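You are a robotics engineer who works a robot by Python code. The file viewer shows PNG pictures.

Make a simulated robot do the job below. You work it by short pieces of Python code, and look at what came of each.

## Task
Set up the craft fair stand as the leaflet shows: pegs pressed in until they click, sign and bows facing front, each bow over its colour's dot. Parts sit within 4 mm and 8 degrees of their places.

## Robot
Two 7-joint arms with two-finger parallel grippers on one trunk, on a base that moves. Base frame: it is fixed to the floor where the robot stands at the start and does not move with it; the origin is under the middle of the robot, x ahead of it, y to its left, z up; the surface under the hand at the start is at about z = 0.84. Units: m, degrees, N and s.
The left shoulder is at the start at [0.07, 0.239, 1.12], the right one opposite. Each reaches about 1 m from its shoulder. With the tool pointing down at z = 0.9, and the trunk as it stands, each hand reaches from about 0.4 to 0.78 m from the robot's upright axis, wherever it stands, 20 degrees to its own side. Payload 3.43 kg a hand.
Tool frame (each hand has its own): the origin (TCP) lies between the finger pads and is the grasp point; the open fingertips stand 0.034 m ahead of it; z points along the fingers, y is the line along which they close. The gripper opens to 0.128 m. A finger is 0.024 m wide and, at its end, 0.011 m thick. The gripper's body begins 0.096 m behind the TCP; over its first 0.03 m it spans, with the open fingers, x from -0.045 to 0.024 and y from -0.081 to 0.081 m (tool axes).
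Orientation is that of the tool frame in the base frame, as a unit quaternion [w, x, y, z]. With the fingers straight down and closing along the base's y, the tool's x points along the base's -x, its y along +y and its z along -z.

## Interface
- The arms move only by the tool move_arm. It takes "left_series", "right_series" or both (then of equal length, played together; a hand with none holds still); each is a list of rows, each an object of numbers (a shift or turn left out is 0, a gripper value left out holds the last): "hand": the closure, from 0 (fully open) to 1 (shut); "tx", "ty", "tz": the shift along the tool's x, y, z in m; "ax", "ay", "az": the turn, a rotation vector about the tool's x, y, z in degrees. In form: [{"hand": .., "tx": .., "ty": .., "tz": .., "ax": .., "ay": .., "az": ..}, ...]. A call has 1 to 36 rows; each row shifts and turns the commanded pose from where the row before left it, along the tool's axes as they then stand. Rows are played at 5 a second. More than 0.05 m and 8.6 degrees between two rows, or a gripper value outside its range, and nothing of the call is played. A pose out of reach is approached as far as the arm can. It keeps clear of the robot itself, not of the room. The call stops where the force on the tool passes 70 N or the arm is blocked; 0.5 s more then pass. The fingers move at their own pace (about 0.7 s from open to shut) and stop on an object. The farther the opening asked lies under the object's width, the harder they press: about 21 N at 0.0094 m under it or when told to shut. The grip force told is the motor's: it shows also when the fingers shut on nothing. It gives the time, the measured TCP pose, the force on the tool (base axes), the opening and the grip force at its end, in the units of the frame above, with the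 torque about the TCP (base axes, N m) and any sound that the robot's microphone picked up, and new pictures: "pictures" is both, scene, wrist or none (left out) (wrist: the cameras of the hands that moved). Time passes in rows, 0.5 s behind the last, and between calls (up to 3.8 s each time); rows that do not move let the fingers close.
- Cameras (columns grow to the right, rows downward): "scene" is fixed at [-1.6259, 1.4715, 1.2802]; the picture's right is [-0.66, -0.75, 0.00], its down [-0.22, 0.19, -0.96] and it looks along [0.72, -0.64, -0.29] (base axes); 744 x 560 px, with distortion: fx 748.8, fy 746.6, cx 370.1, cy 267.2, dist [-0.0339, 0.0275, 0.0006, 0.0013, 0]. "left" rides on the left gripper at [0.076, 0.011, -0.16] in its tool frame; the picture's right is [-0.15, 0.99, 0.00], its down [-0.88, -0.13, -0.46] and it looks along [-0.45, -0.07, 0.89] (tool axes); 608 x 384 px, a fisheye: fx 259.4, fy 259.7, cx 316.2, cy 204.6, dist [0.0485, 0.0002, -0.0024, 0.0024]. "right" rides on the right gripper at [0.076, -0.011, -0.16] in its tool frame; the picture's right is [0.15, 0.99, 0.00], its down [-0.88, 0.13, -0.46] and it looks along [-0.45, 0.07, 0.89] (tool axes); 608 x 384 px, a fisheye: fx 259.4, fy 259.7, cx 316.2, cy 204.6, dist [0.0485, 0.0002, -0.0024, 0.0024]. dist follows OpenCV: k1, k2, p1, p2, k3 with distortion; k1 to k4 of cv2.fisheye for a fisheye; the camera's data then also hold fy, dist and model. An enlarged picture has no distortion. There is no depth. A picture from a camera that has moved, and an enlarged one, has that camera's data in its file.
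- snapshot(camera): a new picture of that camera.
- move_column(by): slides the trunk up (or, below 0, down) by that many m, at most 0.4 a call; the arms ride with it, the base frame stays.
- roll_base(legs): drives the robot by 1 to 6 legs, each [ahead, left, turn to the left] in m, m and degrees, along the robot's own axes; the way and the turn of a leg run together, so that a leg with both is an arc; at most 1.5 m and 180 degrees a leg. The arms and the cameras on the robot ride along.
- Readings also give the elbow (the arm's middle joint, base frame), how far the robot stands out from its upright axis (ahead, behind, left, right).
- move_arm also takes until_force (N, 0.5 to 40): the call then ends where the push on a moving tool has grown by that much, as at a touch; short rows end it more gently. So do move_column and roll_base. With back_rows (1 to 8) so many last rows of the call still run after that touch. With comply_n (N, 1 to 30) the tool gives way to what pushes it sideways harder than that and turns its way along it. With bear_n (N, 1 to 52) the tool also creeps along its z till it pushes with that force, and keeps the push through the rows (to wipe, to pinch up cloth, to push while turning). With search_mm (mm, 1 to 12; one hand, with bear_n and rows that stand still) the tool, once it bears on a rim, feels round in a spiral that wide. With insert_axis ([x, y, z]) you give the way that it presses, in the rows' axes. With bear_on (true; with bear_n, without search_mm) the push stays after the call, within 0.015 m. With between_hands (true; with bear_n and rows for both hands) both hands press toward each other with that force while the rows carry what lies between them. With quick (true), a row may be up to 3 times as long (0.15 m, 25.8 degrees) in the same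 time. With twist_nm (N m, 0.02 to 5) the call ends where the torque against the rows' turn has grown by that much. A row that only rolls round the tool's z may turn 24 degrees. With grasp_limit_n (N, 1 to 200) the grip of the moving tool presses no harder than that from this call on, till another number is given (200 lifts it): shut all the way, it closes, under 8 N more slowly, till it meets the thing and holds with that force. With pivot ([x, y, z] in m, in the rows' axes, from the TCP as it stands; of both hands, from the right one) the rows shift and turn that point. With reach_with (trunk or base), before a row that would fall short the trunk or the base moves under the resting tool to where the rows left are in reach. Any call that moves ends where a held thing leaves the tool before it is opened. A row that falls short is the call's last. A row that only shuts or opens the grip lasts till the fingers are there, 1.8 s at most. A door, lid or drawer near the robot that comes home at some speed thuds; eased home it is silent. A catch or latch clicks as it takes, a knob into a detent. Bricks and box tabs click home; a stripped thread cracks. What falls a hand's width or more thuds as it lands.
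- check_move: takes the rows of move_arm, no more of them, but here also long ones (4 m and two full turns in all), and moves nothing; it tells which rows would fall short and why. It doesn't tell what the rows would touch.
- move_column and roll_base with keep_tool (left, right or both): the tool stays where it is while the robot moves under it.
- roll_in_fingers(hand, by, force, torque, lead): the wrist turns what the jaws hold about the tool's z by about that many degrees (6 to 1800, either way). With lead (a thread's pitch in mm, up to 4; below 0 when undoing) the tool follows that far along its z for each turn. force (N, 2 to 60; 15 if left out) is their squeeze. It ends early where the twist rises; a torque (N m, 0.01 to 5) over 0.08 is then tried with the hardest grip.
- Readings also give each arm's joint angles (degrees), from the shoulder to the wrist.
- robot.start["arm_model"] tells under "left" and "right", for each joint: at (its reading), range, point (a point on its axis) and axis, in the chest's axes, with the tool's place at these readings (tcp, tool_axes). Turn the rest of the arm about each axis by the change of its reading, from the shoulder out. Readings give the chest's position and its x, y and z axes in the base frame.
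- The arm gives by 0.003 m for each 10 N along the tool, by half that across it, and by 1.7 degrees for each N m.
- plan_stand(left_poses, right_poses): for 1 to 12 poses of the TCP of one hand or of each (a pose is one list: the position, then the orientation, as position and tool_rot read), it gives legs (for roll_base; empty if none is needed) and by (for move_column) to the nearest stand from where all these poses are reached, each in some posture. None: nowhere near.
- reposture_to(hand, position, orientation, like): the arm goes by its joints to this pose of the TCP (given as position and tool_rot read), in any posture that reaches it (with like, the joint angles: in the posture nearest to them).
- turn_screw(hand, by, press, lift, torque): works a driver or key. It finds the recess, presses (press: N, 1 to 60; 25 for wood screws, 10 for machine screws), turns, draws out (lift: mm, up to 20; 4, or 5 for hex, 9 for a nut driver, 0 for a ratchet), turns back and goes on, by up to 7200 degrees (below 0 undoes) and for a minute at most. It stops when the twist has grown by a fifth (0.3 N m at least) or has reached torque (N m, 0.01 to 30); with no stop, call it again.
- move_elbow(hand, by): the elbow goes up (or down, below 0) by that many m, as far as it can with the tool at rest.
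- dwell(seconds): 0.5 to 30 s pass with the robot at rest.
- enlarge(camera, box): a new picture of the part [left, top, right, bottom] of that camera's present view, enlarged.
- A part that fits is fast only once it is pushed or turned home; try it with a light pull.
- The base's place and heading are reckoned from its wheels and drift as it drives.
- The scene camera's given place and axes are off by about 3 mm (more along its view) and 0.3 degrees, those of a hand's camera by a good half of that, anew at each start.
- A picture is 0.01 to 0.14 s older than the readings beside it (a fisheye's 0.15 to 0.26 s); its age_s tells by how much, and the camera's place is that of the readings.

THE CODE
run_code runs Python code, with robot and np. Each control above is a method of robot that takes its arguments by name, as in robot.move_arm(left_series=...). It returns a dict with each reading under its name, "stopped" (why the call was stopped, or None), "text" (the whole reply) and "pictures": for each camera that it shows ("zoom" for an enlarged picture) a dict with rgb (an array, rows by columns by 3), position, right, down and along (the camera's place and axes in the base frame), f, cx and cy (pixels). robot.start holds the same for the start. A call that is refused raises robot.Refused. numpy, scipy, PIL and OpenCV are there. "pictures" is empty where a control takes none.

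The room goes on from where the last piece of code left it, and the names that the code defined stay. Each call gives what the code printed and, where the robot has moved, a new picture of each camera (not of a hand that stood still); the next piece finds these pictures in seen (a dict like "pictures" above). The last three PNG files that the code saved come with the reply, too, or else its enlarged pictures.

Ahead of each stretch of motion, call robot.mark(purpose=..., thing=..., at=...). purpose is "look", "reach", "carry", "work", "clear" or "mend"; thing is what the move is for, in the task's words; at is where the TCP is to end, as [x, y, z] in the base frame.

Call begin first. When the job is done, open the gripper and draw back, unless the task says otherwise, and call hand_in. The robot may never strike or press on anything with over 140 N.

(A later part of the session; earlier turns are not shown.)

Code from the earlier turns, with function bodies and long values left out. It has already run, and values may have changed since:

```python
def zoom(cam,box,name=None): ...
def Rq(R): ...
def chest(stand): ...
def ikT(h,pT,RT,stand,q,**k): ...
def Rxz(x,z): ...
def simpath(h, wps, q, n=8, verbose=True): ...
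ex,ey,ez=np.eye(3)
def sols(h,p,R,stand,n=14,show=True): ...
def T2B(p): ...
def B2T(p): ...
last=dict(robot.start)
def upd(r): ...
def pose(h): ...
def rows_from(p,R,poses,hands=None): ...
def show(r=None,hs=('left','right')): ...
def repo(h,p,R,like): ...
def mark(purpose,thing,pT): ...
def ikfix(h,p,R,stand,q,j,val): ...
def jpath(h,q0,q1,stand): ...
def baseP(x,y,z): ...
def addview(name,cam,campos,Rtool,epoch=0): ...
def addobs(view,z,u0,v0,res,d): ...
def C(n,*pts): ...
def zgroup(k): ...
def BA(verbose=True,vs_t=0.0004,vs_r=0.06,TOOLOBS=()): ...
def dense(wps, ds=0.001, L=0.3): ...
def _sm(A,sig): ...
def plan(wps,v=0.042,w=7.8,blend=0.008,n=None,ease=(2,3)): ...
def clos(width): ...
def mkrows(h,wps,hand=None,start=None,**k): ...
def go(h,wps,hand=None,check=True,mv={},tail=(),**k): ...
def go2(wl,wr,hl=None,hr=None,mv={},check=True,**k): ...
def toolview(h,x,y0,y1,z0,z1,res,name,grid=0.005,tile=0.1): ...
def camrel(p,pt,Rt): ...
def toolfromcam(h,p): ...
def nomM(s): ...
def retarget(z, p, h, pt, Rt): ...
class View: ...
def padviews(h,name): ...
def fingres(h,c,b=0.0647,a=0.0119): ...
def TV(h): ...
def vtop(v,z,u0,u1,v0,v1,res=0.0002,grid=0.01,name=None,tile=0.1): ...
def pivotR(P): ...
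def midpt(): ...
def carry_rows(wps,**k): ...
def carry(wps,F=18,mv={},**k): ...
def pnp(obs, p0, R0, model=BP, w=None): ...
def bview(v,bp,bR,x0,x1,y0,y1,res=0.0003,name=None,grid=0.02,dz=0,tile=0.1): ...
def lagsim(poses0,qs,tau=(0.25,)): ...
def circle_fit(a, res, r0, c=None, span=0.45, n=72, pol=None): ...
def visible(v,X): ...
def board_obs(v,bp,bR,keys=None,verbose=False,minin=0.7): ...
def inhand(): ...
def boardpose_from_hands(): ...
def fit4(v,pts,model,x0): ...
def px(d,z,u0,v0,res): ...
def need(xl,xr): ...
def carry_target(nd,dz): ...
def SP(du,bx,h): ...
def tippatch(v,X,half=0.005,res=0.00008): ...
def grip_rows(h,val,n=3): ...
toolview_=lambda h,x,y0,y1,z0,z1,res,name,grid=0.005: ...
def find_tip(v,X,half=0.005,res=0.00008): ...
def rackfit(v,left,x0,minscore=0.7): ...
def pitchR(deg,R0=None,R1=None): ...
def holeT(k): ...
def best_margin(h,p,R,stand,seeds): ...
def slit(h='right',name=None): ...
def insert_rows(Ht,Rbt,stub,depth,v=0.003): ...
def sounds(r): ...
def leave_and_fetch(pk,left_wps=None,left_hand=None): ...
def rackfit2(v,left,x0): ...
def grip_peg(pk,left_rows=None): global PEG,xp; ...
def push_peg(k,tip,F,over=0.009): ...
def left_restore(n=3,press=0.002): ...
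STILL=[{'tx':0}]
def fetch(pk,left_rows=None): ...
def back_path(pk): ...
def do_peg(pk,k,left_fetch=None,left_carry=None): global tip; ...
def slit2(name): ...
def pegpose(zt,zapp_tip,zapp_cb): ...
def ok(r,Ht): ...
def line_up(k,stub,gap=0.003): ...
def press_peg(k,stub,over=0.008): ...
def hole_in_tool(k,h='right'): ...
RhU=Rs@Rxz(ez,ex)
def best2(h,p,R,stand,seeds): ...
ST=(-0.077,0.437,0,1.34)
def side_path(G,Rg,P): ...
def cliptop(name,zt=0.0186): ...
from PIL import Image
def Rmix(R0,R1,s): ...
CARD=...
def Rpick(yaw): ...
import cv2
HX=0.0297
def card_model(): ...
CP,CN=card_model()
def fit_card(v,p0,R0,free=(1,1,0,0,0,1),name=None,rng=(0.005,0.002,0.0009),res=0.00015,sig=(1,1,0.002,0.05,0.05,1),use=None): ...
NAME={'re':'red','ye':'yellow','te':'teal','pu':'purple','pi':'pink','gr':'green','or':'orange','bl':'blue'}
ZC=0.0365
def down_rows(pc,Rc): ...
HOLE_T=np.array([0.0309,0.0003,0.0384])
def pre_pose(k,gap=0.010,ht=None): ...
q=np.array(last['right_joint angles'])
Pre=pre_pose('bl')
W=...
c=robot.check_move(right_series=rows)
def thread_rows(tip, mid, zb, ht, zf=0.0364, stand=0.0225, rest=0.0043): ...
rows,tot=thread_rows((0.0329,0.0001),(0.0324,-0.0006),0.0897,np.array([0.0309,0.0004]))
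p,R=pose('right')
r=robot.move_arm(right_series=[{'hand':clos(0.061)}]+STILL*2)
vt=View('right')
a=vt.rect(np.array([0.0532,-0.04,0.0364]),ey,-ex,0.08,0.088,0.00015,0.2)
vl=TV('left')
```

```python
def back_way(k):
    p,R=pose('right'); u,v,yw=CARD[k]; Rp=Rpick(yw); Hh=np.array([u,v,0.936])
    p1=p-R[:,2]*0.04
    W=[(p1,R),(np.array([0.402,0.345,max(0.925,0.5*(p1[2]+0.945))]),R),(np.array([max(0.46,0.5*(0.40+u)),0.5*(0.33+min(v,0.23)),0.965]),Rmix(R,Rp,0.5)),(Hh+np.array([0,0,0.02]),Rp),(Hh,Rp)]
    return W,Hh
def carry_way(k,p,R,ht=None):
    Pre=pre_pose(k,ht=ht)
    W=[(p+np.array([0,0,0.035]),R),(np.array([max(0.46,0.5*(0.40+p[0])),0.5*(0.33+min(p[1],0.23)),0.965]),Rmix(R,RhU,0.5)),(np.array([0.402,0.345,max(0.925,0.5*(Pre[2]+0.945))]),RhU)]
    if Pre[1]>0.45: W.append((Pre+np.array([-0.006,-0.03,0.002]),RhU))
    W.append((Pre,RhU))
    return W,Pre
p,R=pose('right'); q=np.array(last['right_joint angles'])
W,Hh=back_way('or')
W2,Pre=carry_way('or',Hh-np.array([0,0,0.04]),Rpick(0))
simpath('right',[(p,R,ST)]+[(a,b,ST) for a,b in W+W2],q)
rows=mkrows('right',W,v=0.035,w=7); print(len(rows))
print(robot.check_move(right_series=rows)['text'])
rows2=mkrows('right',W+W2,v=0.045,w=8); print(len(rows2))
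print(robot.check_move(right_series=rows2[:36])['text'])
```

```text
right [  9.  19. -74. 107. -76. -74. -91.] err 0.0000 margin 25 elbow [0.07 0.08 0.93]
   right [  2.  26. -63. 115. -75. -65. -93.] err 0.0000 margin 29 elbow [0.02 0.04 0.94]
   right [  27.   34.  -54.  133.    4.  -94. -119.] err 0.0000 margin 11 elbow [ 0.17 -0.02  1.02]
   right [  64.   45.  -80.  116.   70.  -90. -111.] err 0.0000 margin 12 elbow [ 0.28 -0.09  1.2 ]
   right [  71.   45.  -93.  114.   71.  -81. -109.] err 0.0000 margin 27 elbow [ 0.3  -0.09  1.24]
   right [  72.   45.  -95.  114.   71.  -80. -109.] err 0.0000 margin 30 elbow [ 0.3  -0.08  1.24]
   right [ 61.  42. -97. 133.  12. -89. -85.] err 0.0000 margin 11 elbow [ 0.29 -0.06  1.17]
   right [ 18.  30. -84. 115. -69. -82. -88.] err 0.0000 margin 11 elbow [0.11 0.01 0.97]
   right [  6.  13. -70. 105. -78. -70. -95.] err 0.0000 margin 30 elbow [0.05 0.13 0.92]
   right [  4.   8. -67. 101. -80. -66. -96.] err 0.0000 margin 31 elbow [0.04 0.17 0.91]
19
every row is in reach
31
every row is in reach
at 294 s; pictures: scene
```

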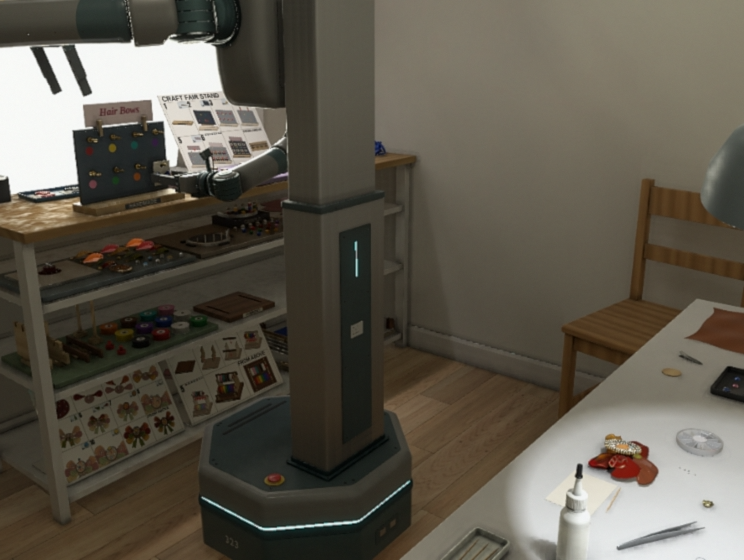

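```python
def to_card(k,prev):
    W,Hh=back_way(k)
    rows=mkrows('right',W,v=0.035,w=7,ease=(3,3))
    c=robot.check_move(right_series=rows); assert c['text'].startswith('every row'),c['text']
    mark('reach',NAME[k]+' bow card',Hh)
    r=robot.move_arm(right_series=rows+STILL*3)
    show(r,('right',)); print(len(rows),sounds(r),last['right_elbow'])
    u,v,yw=CARD[k]
    pc,Rc,n_,e_=fit_card(TV('right'),np.array([u,v,0.8595]),Rpick(yw),name='fit.png')
    print(pc,np.degrees(np.arctan2(Rc[1,0],Rc[0,0])),n_,e_)
    return pc,Rc,n_
pc,Rc,n_=to_card('or','bl')
zoom('scene',[60,100,220,220],'z2.png')
```

```text
t 298.3 stopped: None
{'left_mean force': [-0.32, 0.17, -0.09], 'right_mean force': [0.44, 0.18, -0.05], "right joints allow a turn about the tool's z of": [300.0, -60.0]}
right pT [0.4338 0.2151 0.9368] x [1.     0.0009 0.0016] z [ 0.0016 -0.0042 -1.    ]
   F [-1.0985  0.1156  0.    ] M [-0.0137 -0.0177  0.03  ] w 0.0615 g 0.1 q [59.8, 45.6, -77.1, 115.5, 67.0, -90.6, -112.4]
19 [] [0.2844, -0.0274, 1.1832]
[0.4334 0.215  0.8595] 0.021764311556163488 140 0.0001505654085555208
at 298 s; pictures: scene, right, fit.png, z2.png
```

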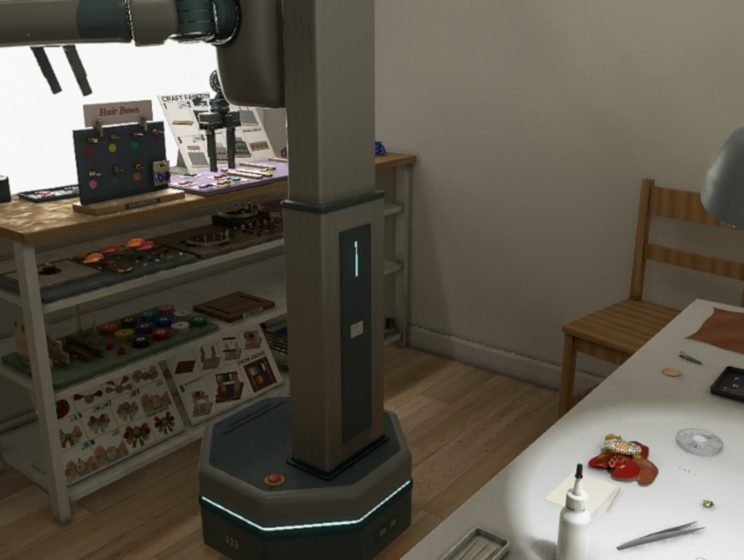

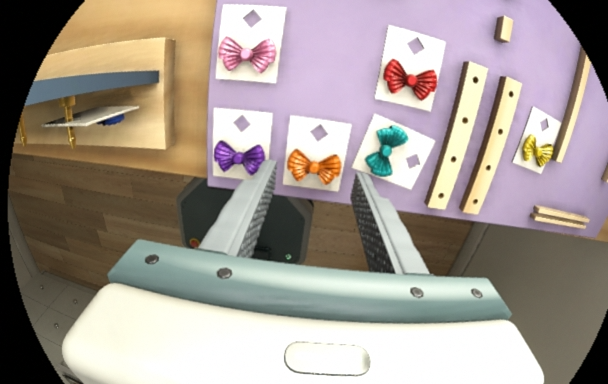

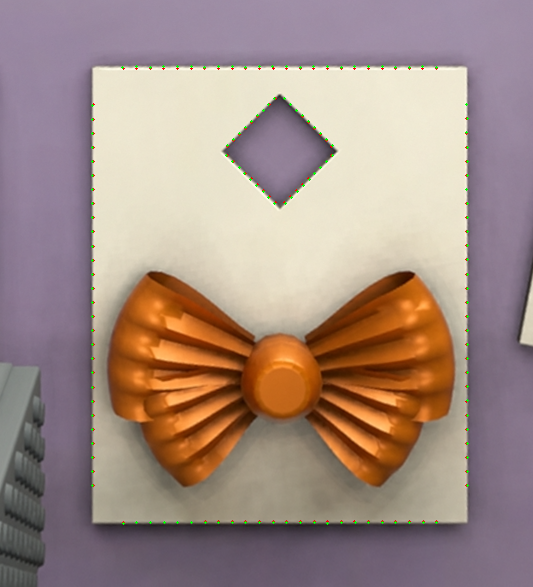

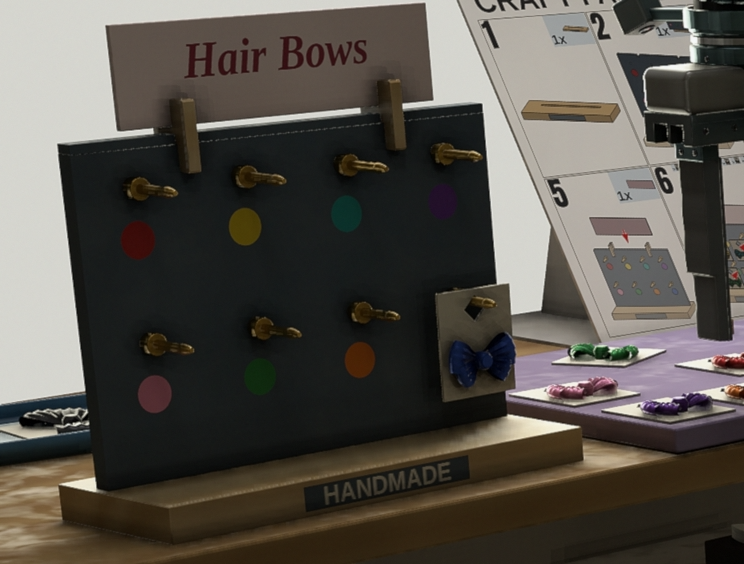

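```python
vr=TV('right')
for k,(u_,v_,y_) in {'te':(0.457,0.150,-101),'pu':(0.4337,0.287,0)}.items():
    p_,R_,nn,e_=fit_card(vr,np.array([u_,v_,0.8595]),Rpick(y_),name='fit_'+k+'.png')
    print(k,p_,np.degrees(np.arctan2(R_[1,0],R_[0,0])).round(2),nn,round(e_*1000,3))
def grip_card(k,pc,Rc):
    Gp,rows=down_rows(pc,Rc)
    mark('reach',NAME[k]+' bow card',Gp)
    r=robot.move_arm(right_series=rows+STILL*1,until_force=4)
    show(r,('right',))
    if r['stopped']: return None
    f=fit_card(View('right'),np.array([0,0,ZC]),np.eye(3),free=(1,1,1,0,0,1),name='fit.png')
    print('before closing',f[0],np.degrees(f[1][1,0]),f[2:])
    if not (f[2]>80 and abs(f[0][0])<0.004 and abs(f[0][1])<0.003 and 0.0352<f[0][2]<0.0392): return None
    r=robot.move_arm(right_series=[{'hand':1.0}],grasp_limit_n=12)
    show(r,('right',))
    f=fit_card(View('right'),np.array([0,0,ZC]),np.eye(3),free=(1,1,1,0,0,1),name='fit.png')
    print('held',f[0],np.degrees(f[1][1,0]),f[2:])
    return f
f=grip_card('or',pc,Rc)
```

```text
te [0.4568 0.1483 0.8595] -101.16 140 0.111
pu [0.4335 0.2873 0.8595] 0.02 122 0.142
t 300.6 stopped: None
{"right joints allow a turn about the tool's z of": [300.0, -60.0]}
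right pT [0.433  0.2164 0.896 ] x [1.     0.0009 0.0016] z [ 0.0016 -0.0042 -1.    ]
   F [0.372  0.3341 0.1   ] M [ 0.0098 -0.0019  0.    ] w 0.0615 g 0.1 q [56.7, 44.6, -78.8, 112.5, 63.3, -87.2, -113.6]
before closing [0.0006 0.0006 0.0358] 0.09673173796452987 (140, 0.00010913926607850344)
t 301.9 stopped: None
{'left_mean force': [-0.02, 0.11, -0.01], 'right_mean force': [-0.1, -0.17, -0.01], "right joints allow a turn about the tool's z of": [300.0, -60.0]}
right pT [0.4329 0.2162 0.8963] x [ 1.      0.0009 -0.0004] z [-0.0004 -0.004  -1.    ]
   F [-0.2176  0.9606 -0.3   ] M [ 0.0452 -0.0293 -0.01  ] w 0.0483 g 13.0 q [56.7, 44.6, -78.8, 112.4, 63.5, -87.3, -113.8]
held [0.0002 0.0001 0.036 ] 0.04073047946696009 (111, 0.00010246325349366182)
at 302 s; pictures: scene, right, fit_te.png, fit_pu.png, fit.png
```

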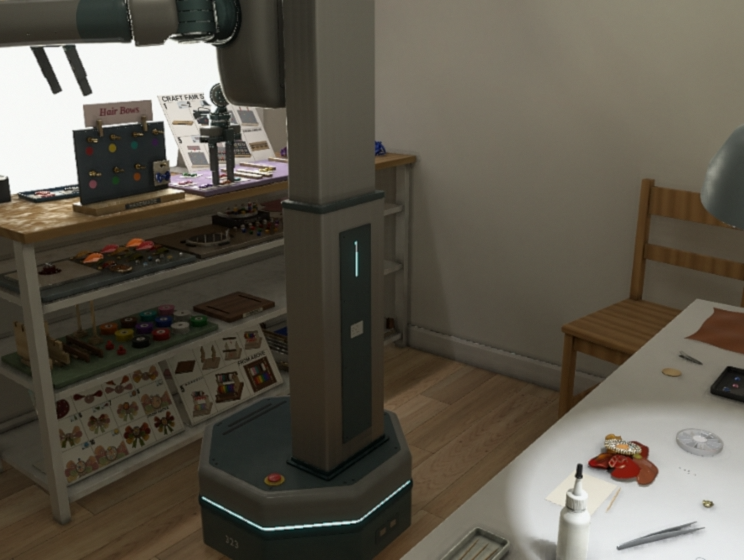

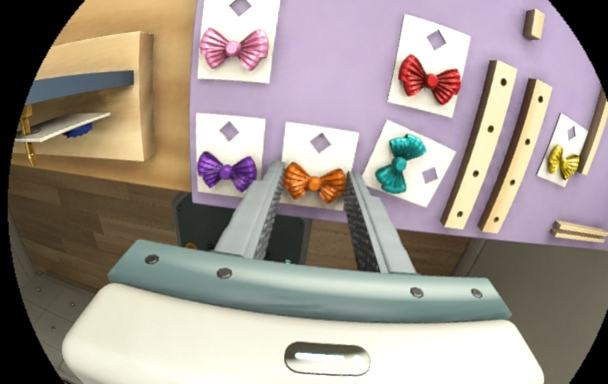

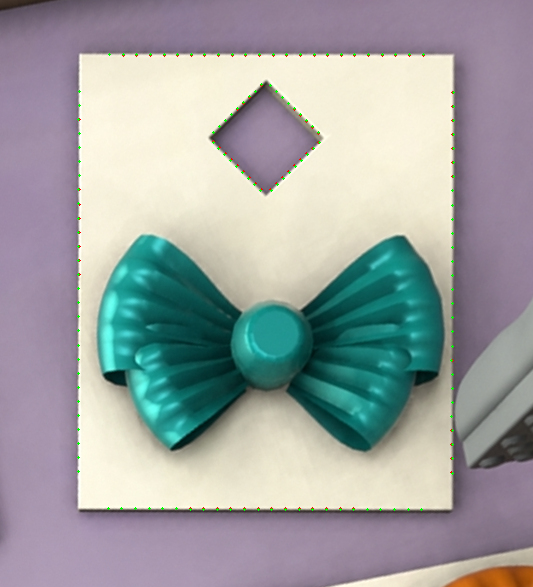

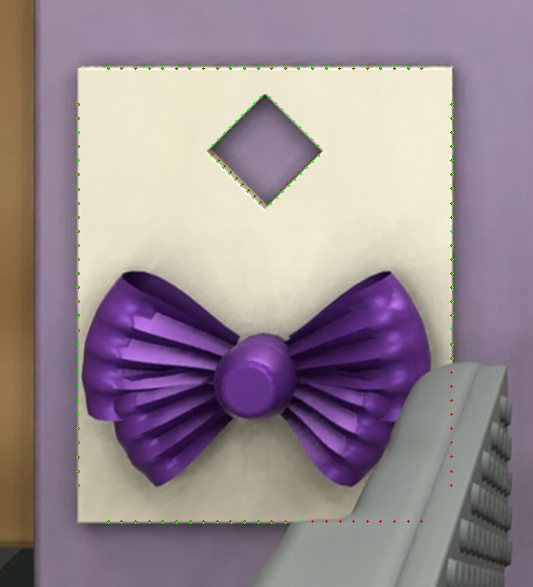

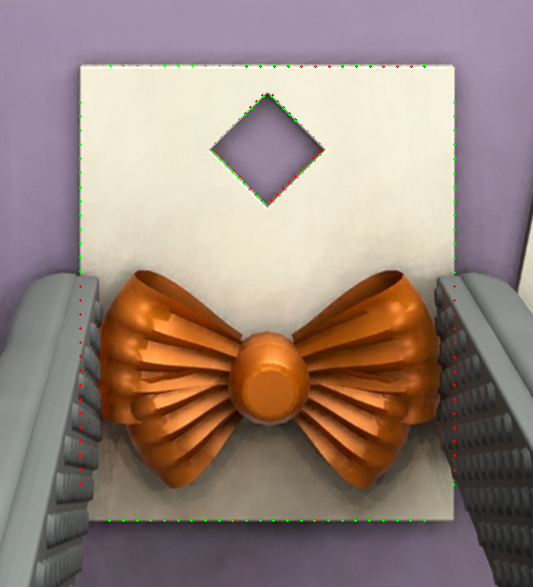

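```python
CARD['te']=(0.457,0.149,-101.2); CARD['pu']=(0.4335,0.288,0)
def carry_card(k,f):
    global ht,zf
    ht=f[0]+f[1]@np.array([HX,0,0]); zf=f[0][2]
    p,R=pose('right')
    W,Pre=carry_way(k,p,R,ht+np.array([0,0,0.002]))
    rows=mkrows('right',W,v=0.032,w=6.5,ease=(2,4))
    c=robot.check_move(right_series=rows); assert c['text'].startswith('every row'),c['text']
    mark('carry',NAME[k]+' bow card to its peg',Pre)
    r=robot.move_arm(right_series=rows+STILL*3)
    show(r,('right',)); print(len(rows),sounds(r),last['right_elbow'],'Pre',Pre,'hole',ht)
carry_card('or',f)
import dis
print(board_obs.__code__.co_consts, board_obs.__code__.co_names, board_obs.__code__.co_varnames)
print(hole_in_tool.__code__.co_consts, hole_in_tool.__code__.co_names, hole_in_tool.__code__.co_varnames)
print(hole_in_tool('or'))
def look_hole(name='fit.png'):
    vt=View('right')
    o=np.array([ht[0]+0.024,ht[1]-0.035,zf]); res=0.0001
    a=np.uint8(vt.rect(o,ey,-ex,0.07,0.085,res,0.2)).copy()
    P=f[0]+CP@f[1].T
    for X in P: cv2.circle(a,(int(round((X[1]-o[1])/res-.5)),int(round((o[0]-X[0])/res-.5))),1,(255,0,0),-1)
    Image.fromarray(a).save(name); return a,o,res,vt.p['position']
A=look_hole()
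zoom('scene',[60,100,220,220],'z2.png')
```

```text
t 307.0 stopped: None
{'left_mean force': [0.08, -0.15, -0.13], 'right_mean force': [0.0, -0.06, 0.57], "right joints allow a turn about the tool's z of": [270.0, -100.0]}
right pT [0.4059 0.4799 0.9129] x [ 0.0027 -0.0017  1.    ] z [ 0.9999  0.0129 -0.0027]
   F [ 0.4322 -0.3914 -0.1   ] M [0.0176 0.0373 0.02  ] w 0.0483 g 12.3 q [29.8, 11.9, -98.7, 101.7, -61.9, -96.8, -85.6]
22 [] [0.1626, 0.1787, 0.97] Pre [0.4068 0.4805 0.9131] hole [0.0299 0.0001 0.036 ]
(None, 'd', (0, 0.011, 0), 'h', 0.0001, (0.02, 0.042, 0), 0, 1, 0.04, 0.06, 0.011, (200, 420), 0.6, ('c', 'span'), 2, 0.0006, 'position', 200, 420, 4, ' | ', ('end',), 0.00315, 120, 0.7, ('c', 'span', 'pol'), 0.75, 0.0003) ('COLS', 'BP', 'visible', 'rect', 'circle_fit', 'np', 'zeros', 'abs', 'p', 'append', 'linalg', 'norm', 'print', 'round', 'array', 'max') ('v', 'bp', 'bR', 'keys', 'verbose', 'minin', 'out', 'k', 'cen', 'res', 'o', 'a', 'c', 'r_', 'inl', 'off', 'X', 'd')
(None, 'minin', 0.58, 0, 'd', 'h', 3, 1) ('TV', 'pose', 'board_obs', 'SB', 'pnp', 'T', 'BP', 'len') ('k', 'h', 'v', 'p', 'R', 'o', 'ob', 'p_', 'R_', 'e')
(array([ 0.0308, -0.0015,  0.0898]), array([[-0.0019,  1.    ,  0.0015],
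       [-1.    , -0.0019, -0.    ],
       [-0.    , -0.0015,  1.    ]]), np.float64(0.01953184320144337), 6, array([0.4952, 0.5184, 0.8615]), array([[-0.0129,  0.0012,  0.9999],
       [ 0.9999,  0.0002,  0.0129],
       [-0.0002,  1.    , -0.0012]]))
at 307 s; pictures: scene, right, fit.png, z2.png
```

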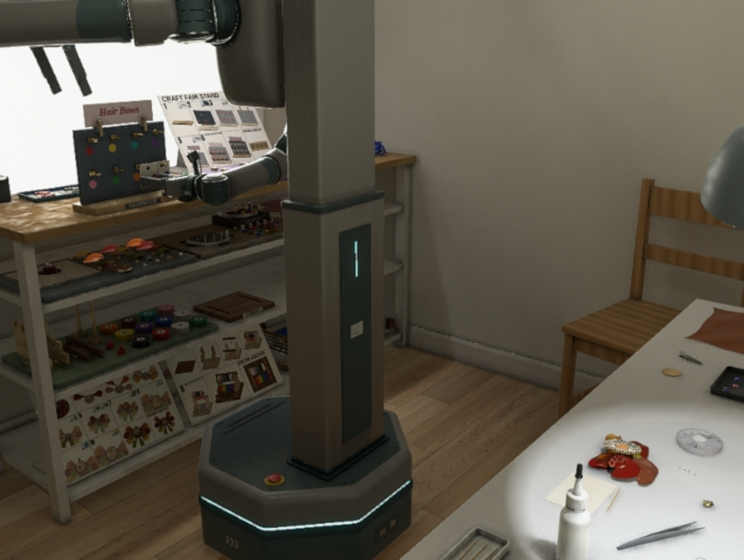

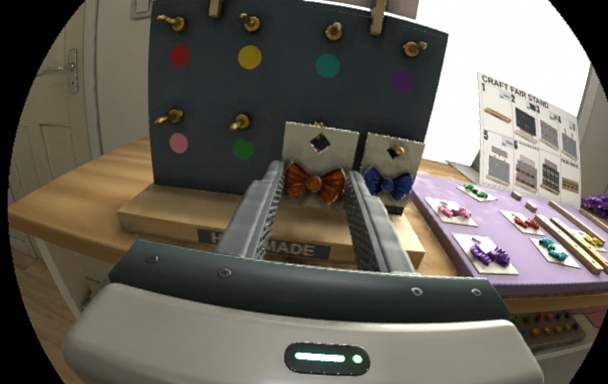

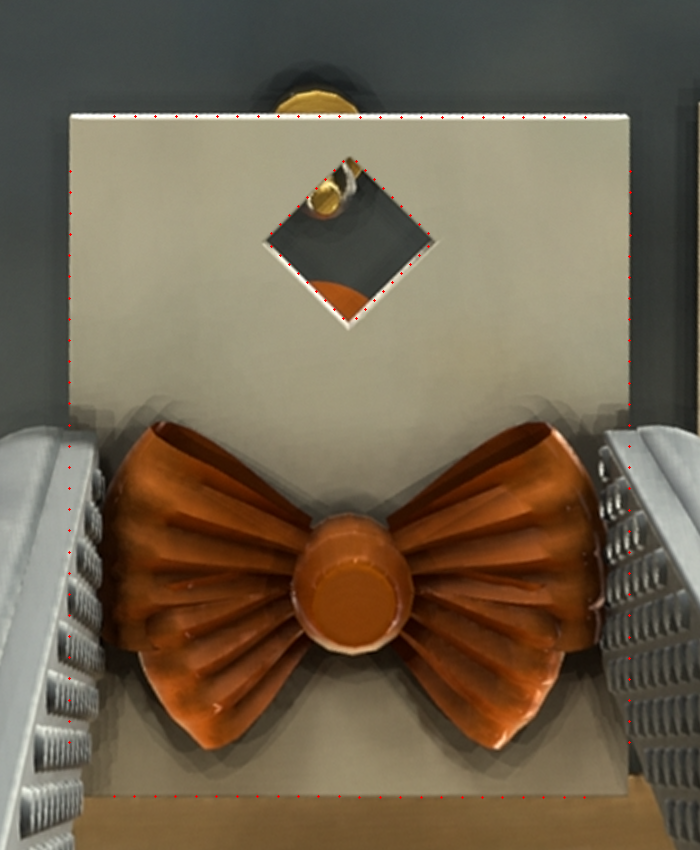

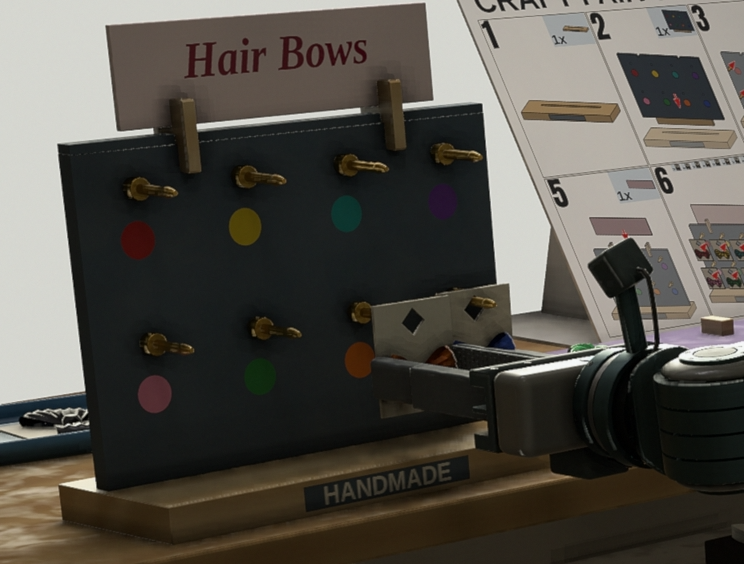

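```python
def tip_from_px(c,r_,zb):
    a,o,res,C=A
    X=np.array([o[0]-(r_+.5)*res,o[1]+(c+.5)*res,o[2]]); z=zb-0.042
    return (C+(X-C)*(z-C[2])/(X[2]-C[2]))[:2]
def thread(k,tip,root,zb):
    p,R=pose('right')
    mid=0.5*(np.array(tip)+np.array(root))
    rows,tot=thread_rows(tip,mid,zb,ht,zf=zf,stand=0.0221,rest=0.0044)
    print('tip',tip,'root',root,'total',tot)
    mark('carry','hang the '+NAME[k]+' bow card on its peg',p+R@tot)
    r=robot.move_arm(right_series=rows+STILL*2,until_force=3)
    show(r,('right',)); print(sounds(r))
    look_hole()
    h_=holeT(k)
    vtop(TV('left'),h_[2],0.44,0.51,h_[1]-0.055,h_[1]+0.085,res=0.00015,grid=0.005,name='topl.png')
    zoom('scene',[70,125,180,208],'z2.png')
thread('or',tip_from_px(325,199,0.0898),(0.0308,-0.0015),0.0898)
```

```text
tip [ 0.0314 -0.0019] root (0.0308, -0.0015) total [-0.0032 -0.0018  0.0317]
t 309.2 stopped: None
{'left_mean force': [-0.25, -0.03, -0.03], 'right_mean force': [0.36, 0.0, 0.0], "right joints allow a turn about the tool's z of": [270.0, -110.0]}
right pT [0.44   0.4814 0.9107] x [-0.0003 -0.0028  1.    ] z [0.9999 0.0143 0.0003]
   F [-0.3924  0.0777 -0.5   ] M [-0.004   0.0314  0.01  ] w 0.0483 g 12.0 q [32.1, 11.5, -97.5, 98.5, -59.2, -94.2, -83.5]
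[]
at 309 s; pictures: scene, right, fit.png, topl.png, z2.png
```

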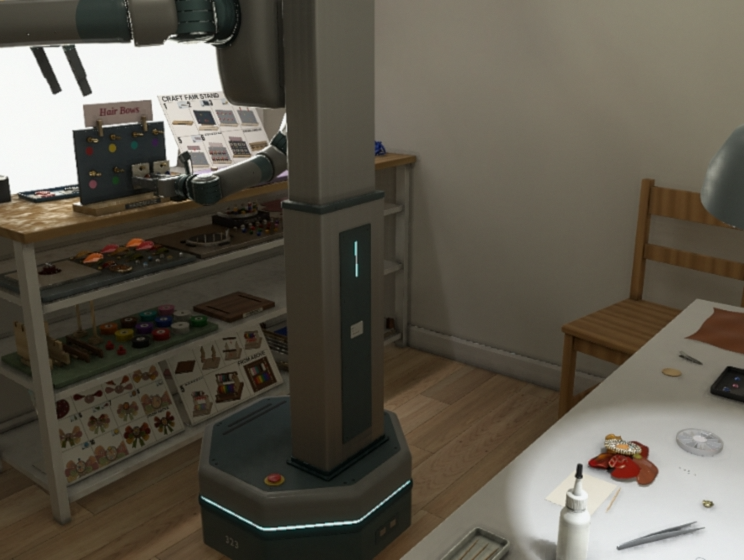

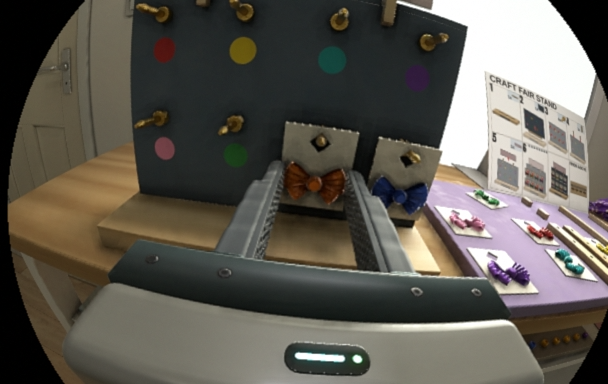

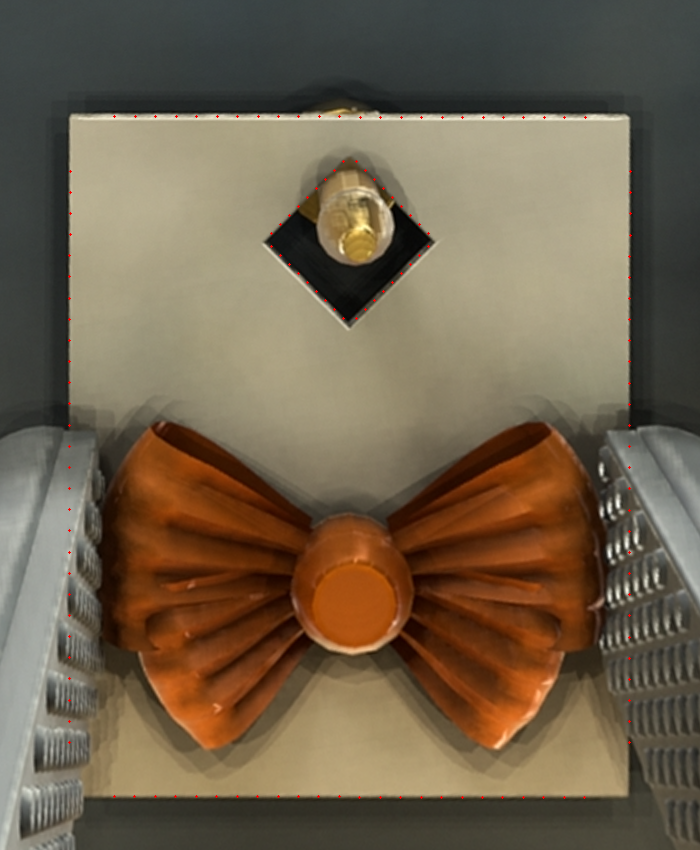

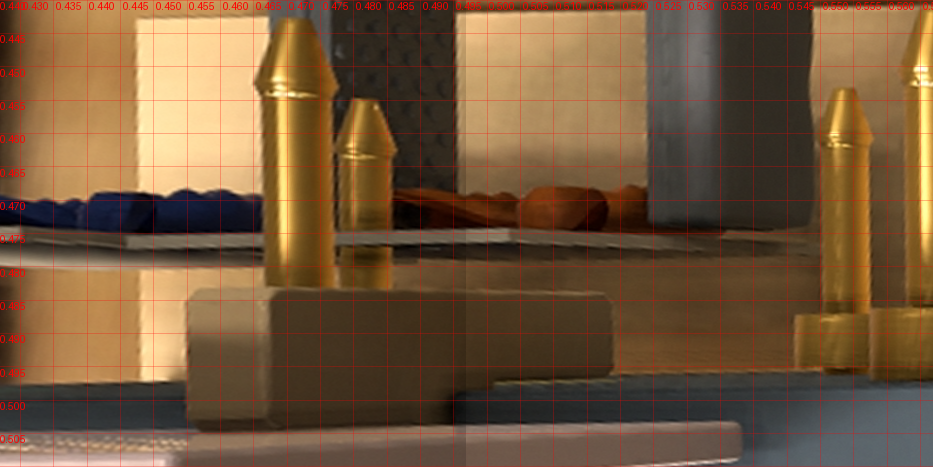

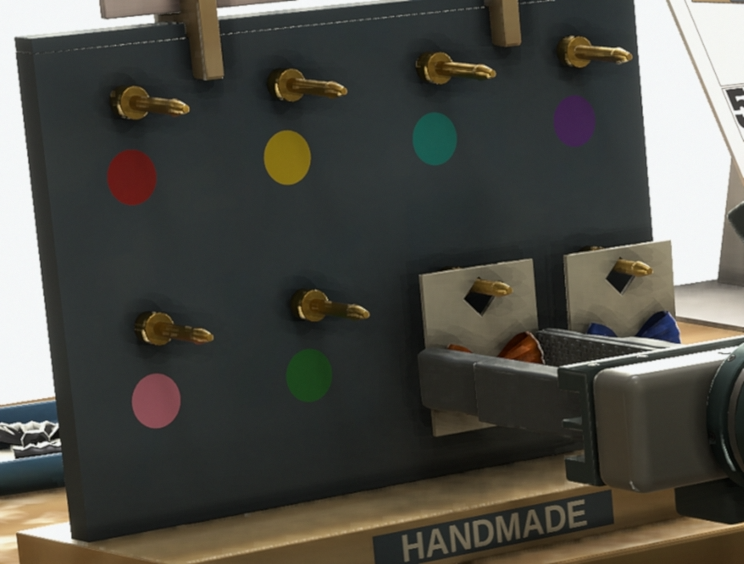

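```python
def release(k):
    p,R=pose('right')
    mark('clear',NAME[k]+' bow card',p-R[:,2]*0.04)
    r=robot.move_arm(right_series=[{'hand':clos(0.0595)}]); upd(r)
    if sounds(r): print(sounds(r))
def test_ways(k):
    p,R=pose('right'); q=np.array(last['right_joint angles'])
    W,Hh=back_way(k)
    W2,Pre=carry_way(k,Hh-np.array([0,0,0.04]),W[-1][1])
    simpath('right',[(p,R,ST)]+[(a,b,ST) for a,b in W+W2],q)
    rows2=mkrows('right',W+W2,v=0.2,w=25)
    t=robot.check_move(right_series=rows2[:36])['text']; print(len(rows2),t)
    return t.startswith('every row')
if test_ways('gr'):
    release('or')
    pc,Rc,n_=to_card('gr','or')
    zoom('scene',[60,100,220,220],'z2.png')
```

```text
right [  9.  10. -74. 101. -77. -74. -94.] err 0.0000 margin 26 elbow [0.07 0.15 0.92]
   right [  2.  26. -63. 115. -75. -65. -93.] err 0.0000 margin 29 elbow [0.02 0.04 0.94]
   right [  17.   13.  -33.  122.  -16.  -99. -114.] err 0.0000 margin 16 elbow [0.14 0.12 0.95]
   right [  51.   19.  -32.   72.   38. -110.  -90.] err 0.0000 margin 1 elbow [0.33 0.07 1.1 ]
   right [ 65.  30. -70.  71.  68. -89. -77.] err 0.0000 margin 8 elbow [0.34 0.01 1.19]
   right [ 71.  31. -83.  70.  76. -82. -75.] err 0.0000 margin 27 elbow [0.35 0.   1.22]
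   right [  70.   34. -103.  122.   19.  -97.  -48.] err 0.0000 margin 18 elbow [ 0.34 -0.02  1.21]
   right [ 24.  30. -92. 115. -66. -89. -85.] err 0.0001 margin 7 elbow [0.15 0.01 0.99]
   right [  9.   4. -73.  96. -79. -73. -95.] err 0.0000 margin 27 elbow [0.06 0.2  0.92]
   right [  7.  -1. -70.  92. -82. -70. -95.] err 0.0000 margin 22 elbow [0.05 0.23 0.92]
13 every row is in reach
t 315.4 stopped: None
{'left_mean force': [-0.02, -0.03, 0.0], 'right_mean force': [0.12, -0.17, 0.06], "right joints allow a turn about the tool's z of": [310.0, -90.0]}
right pT [0.63   0.1855 0.9328] x [ 0.4113 -0.9115 -0.0018] z [-0.0016  0.0012 -1.    ]
   F [ 0.5711 -1.2344  0.4   ] M [0.0235 0.0157 0.02  ] w 0.0595 g 0.2 q [51.4, 22.8, -39.2, 72.6, 44.8, -104.8, -86.9]
24 [] [0.3061, 0.1149, 1.1055]
[0.6313 0.1843 0.8595] -65.72819706781826 140 0.00015138835202815166
at 315 s; pictures: scene, right, fit.png, z2.png
```

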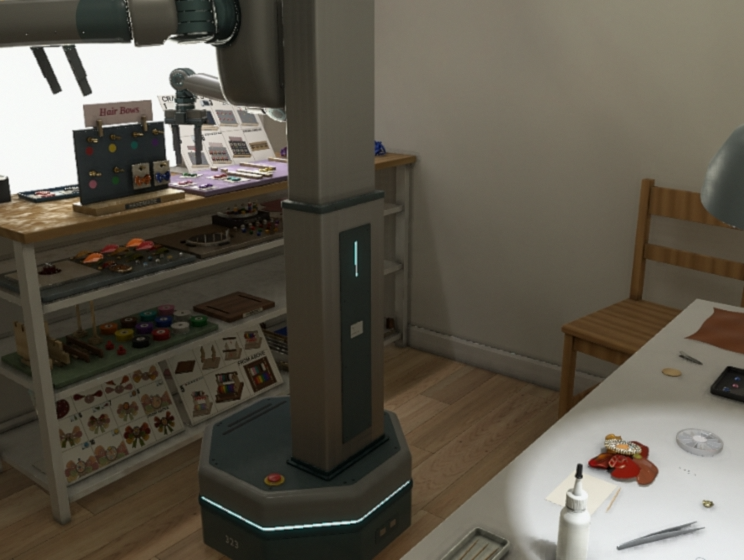

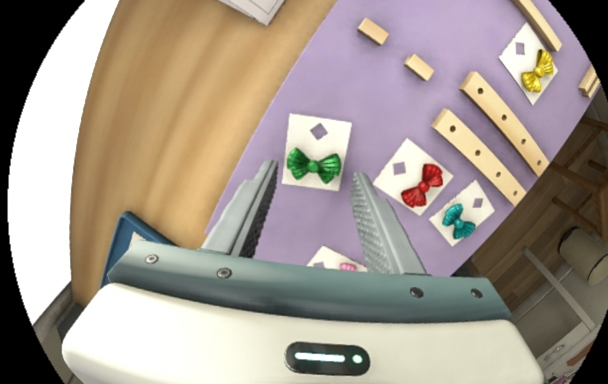

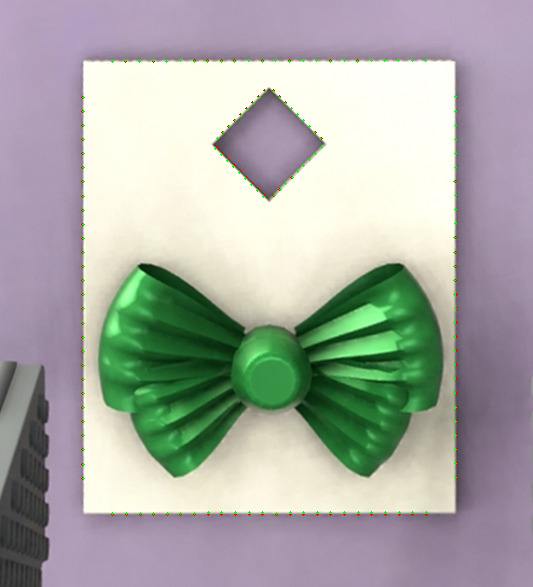

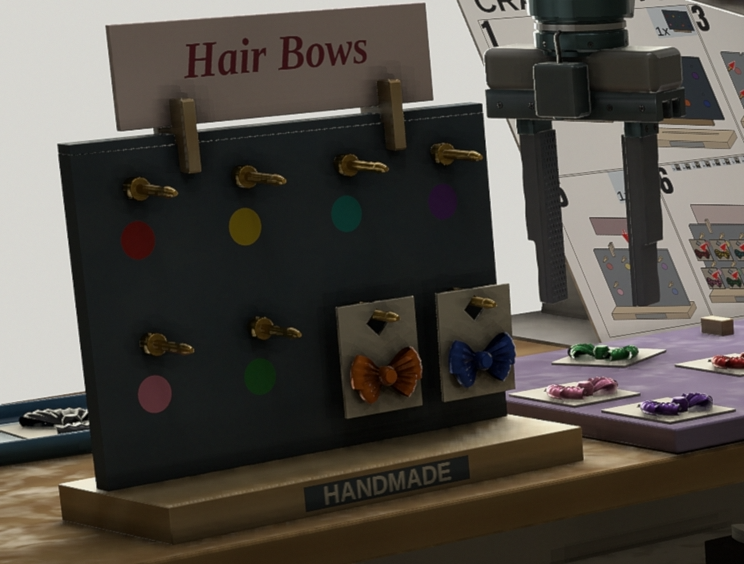

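```python
def carry_way(k,p,R,ht=None):
    Pre=pre_pose(k,ht=ht)
    W=[(p+np.array([0,0,0.035]),R),(np.array([max(0.46,0.5*(0.38+p[0])),0.5*(0.32+min(p[1],0.23)),0.965]),Rmix(R,RhU,0.5)),(np.array([0.402,0.335,max(0.925,0.5*(Pre[2]+0.945))]),RhU)]
    if Pre[1]>0.45: W.append((Pre+np.array([-0.006,-0.03,0.002]),RhU))
    W.append((Pre,RhU))
    return W,Pre
f=grip_card('gr',pc,Rc)
if f is not None and f[2]>80 and 0.046<last['right_width']<0.051:
    p,R=pose('right'); W,Pre=carry_way('gr',p,R)
    simpath('right',[(p,R,ST)]+[(a,b,ST) for a,b in W],np.array(last['right_joint angles']))
    carry_card('gr',f)
    hh=hole_in_tool('gr'); print(hh[0],hh[2:5])
    A=look_hole()
    zoom('scene',[60,100,220,220],'z2.png')
```

```text
t 317.3 stopped: None
{"right joints allow a turn about the tool's z of": [310.0, -90.0]}
right pT [0.6306 0.1857 0.8964] x [ 0.4113 -0.9115 -0.0018] z [-0.0016  0.0012 -1.    ]
   F [-0.9023  0.0767  0.    ] M [0.0019 0.0098 0.    ] w 0.0595 g 0.0 q [49.8, 22.0, -40.2, 69.2, 43.5, -100.6, -88.4]
before closing [0.0002 0.0007 0.041 ] -0.004117368289663072 (140, 8.993581383265194e-05)
at 317 s; pictures: scene, right, fit.png
```

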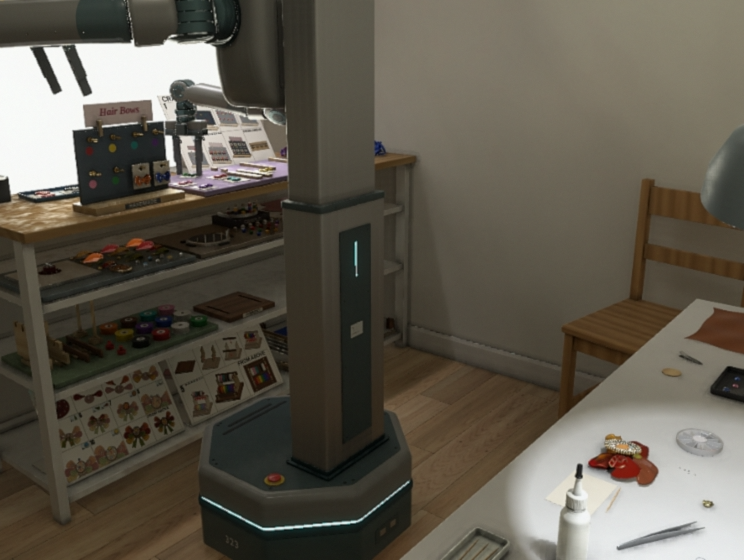

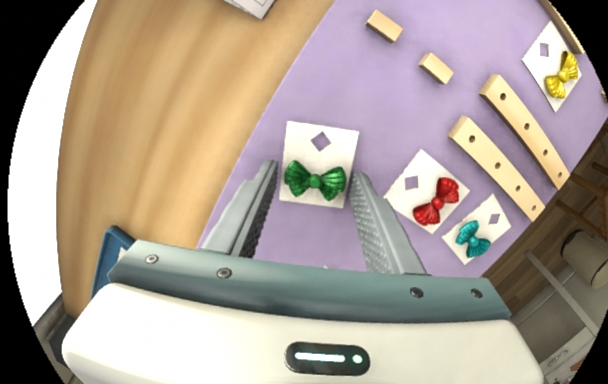

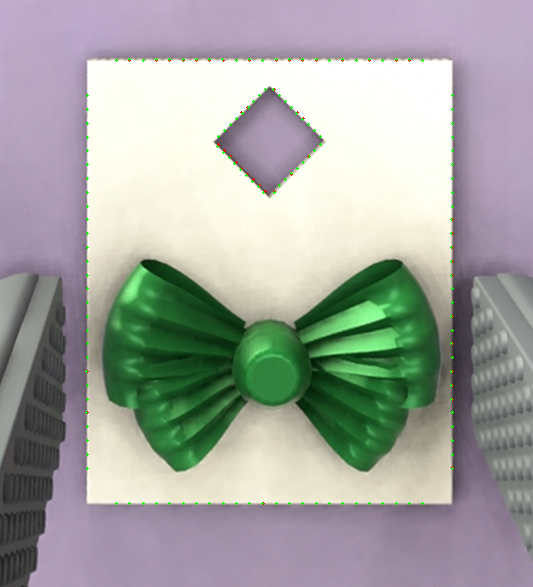

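```python
def close_card():
    r=robot.move_arm(right_series=[{'hand':1.0}],grasp_limit_n=12)
    show(r,('right',))
    f=fit_card(View('right'),np.array([0,0,ZC]),np.eye(3),free=(1,1,1,0,0,1),name='fit0.png')
    print('held',f[0],np.degrees(f[1][1,0]),f[2:])
    return f
r=robot.move_arm(right_series=[{'tz':0.0025},{'tz':0.0017}]+STILL,until_force=4); show(r,('right',))
f=fit_card(View('right'),np.array([0,0,ZC]),np.eye(3),free=(1,1,1,0,0,1),name='fit0.png'); print(f[0],f[2:])
assert r['stopped'] is None and 0.035<f[0][2]<0.039
f=close_card()
if f[2]>80 and 0.046<last['right_width']<0.051:
    p,R=pose('right'); W,Pre=carry_way('gr',p,R)
    simpath('right',[(p,R,ST)]+[(a,b,ST) for a,b in W],np.array(last['right_joint angles']))
    carry_card('gr',f)
    hh=hole_in_tool('gr'); print(hh[0],hh[2:5])
    A=look_hole()
    zoom('scene',[60,100,220,220],'z2.png')
```

```text
t 318.1 stopped: None
{"right joints allow a turn about the tool's z of": [310.0, -90.0]}
right pT [0.6311 0.1841 0.8938] x [ 0.4113 -0.9115 -0.0018] z [-0.0016  0.0012 -1.    ]
   F [ 0.4487  1.2364 -0.1   ] M [-0.0118 -0.0079  0.    ] w 0.0595 g 0.0 q [49.7, 22.0, -40.3, 68.8, 43.4, -100.1, -88.6]
[0.     0.0011 0.0358] (140, 9.542052056454411e-05)
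t 319.1 stopped: None
{'left_mean force': [0.19, -0.13, -0.11], 'right_mean force': [-0.06, 0.12, 0.18], "right joints allow a turn about the tool's z of": [310.0, -90.0]}
right pT [0.6319 0.1839 0.8957] x [ 0.4113 -0.9115 -0.0018] z [-0.0016  0.0012 -1.    ]
   F [0.4303 0.6284 0.5   ] M [ 0.0177 -0.0137 -0.01  ] w 0.0485 g 11.9 q [49.8, 21.9, -40.3, 68.6, 43.4, -100.2, -88.7]
held [-0.0001 -0.0001  0.0344] -0.042775686657557356 (109, 0.00010278168912776518)
   right [ 65.  30. -70.  70.  67. -89. -78.] err 0.0000 margin 17 elbow [0.34 0.01 1.19]
   right [  67.   35. -100.  123.   18.  -99.  -50.] err 0.0000 margin 16 elbow [ 0.33 -0.02  1.19]
   right [ 23.  32. -90. 116. -67. -87. -85.] err 0.0001 margin 8 elbow [ 0.14 -0.    0.99]
   right [  8.   4. -73.  96. -79. -73. -95.] err 0.0000 margin 27 elbow [0.06 0.2  0.92]
   right [  7.  -1. -70.  92. -82. -70. -95.] err 0.0000 margin 22 elbow [0.05 0.23 0.92]
t 325.2 stopped: None
{'left_mean force': [0.09, -0.12, 0.0], 'right_mean force': [0.34, 0.67, -0.04], "right joints allow a turn about the tool's z of": [260.0, -100.0]}
right pT [0.4078 0.5525 0.9105] x [-0.0018 -0.0041  1.    ] z [0.9999 0.0127 0.0018]
   F [ 0.0991 -0.5293 -0.1   ] M [-0.0039 -0.0196 -0.02  ] w 0.0485 g 12.9 q [28.8, 2.2, -97.3, 92.2, -61.5, -95.8, -86.2]
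27 [] [0.1465, 0.2469, 0.9619] Pre [0.4072 0.5523 0.9134] hole [ 0.0296 -0.0001  0.0344]
[0.0325 0.0003 0.0871] (np.float64(0.017722399379413525), 5, array([0.4953, 0.5173, 0.8611]))
at 325 s; pictures: scene, right, fit0.png, fit.png, z2.png
```

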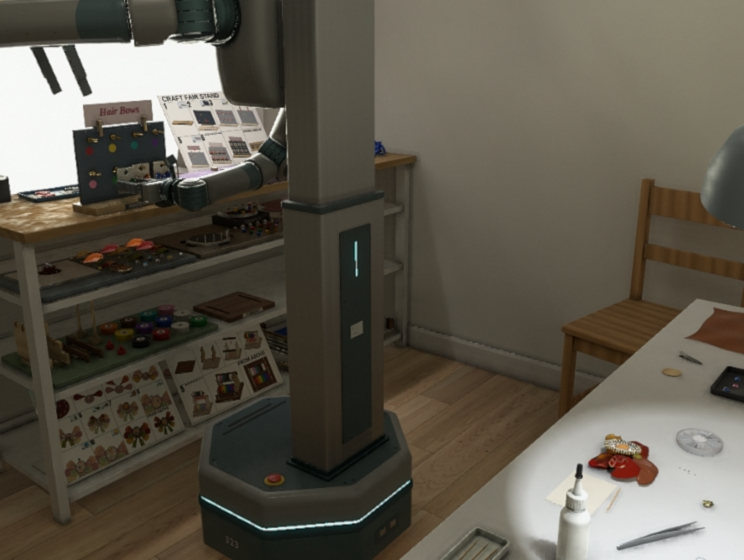

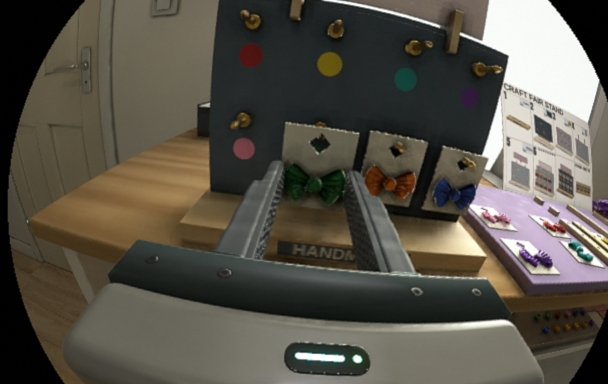

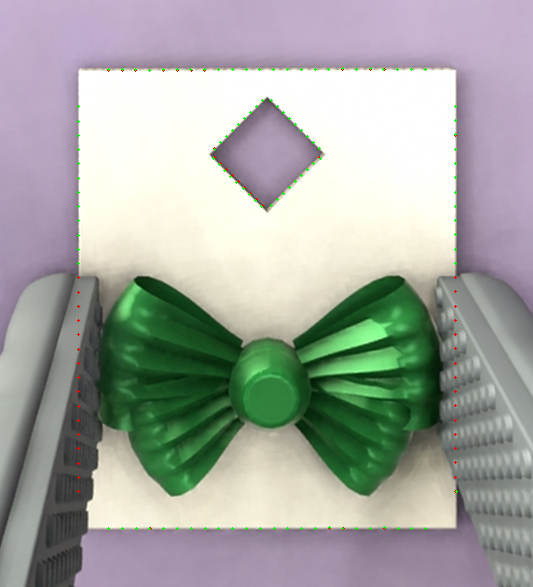

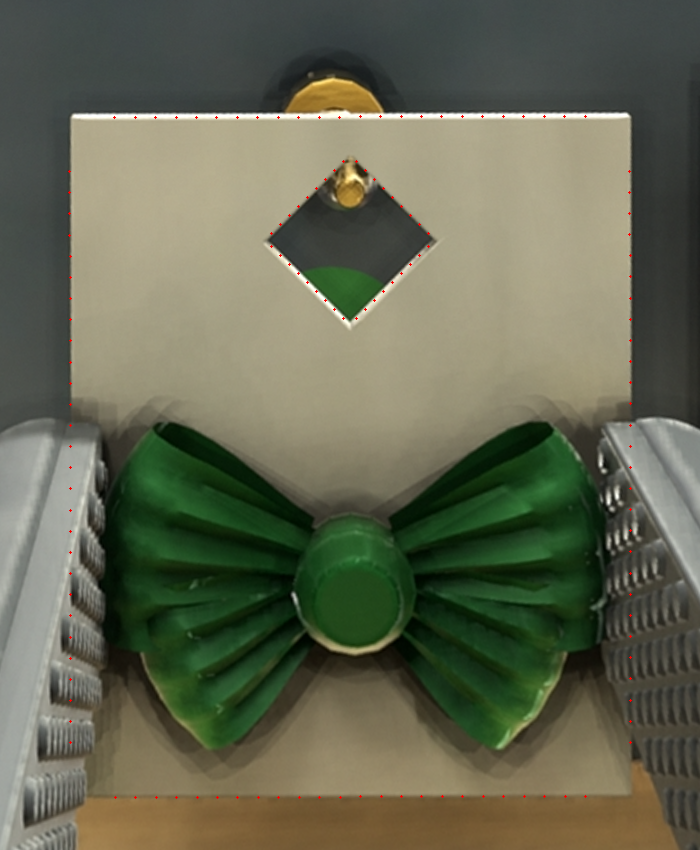

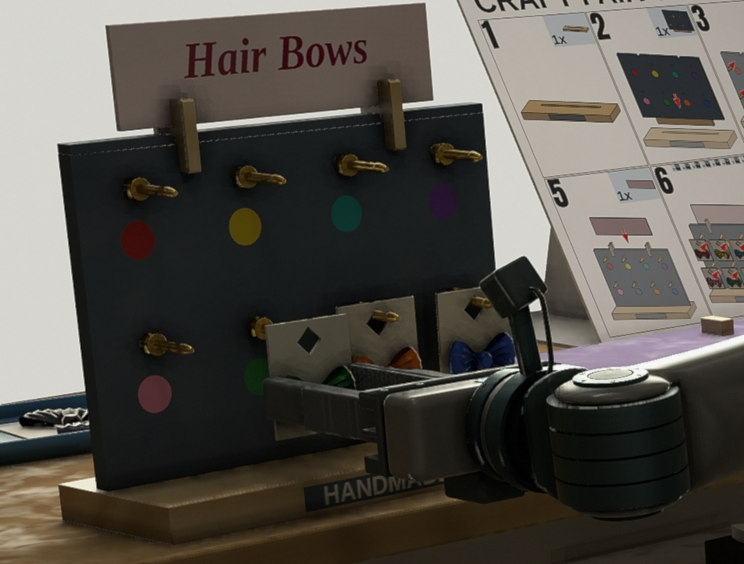

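```python
thread('gr',tip_from_px(350,192,hh[0][2]),hh[0][:2],hh[0][2])
```

```text
tip [0.032  0.0005] root [0.0325 0.0003] total [-0.0017  0.0005  0.0306]
t 327.4 stopped: None
{'left_mean force': [-0.11, -0.06, 0.15], 'right_mean force': [-0.3, -0.36, 1.02], "right joints allow a turn about the tool's z of": [260.0, -110.0]}
right pT [0.438  0.5558 0.9078] x [-0.0032 -0.004   1.    ] z [0.9999 0.0129 0.0033]
   F [-1.3121 -0.9635  0.7   ] M [ 0.0158 -0.0745 -0.02  ] w 0.0485 g 11.9 q [30.4, 2.0, -95.6, 89.4, -59.9, -92.9, -84.6]
[]
at 327 s; pictures: scene, right, fit.png, topl.png, z2.png
```

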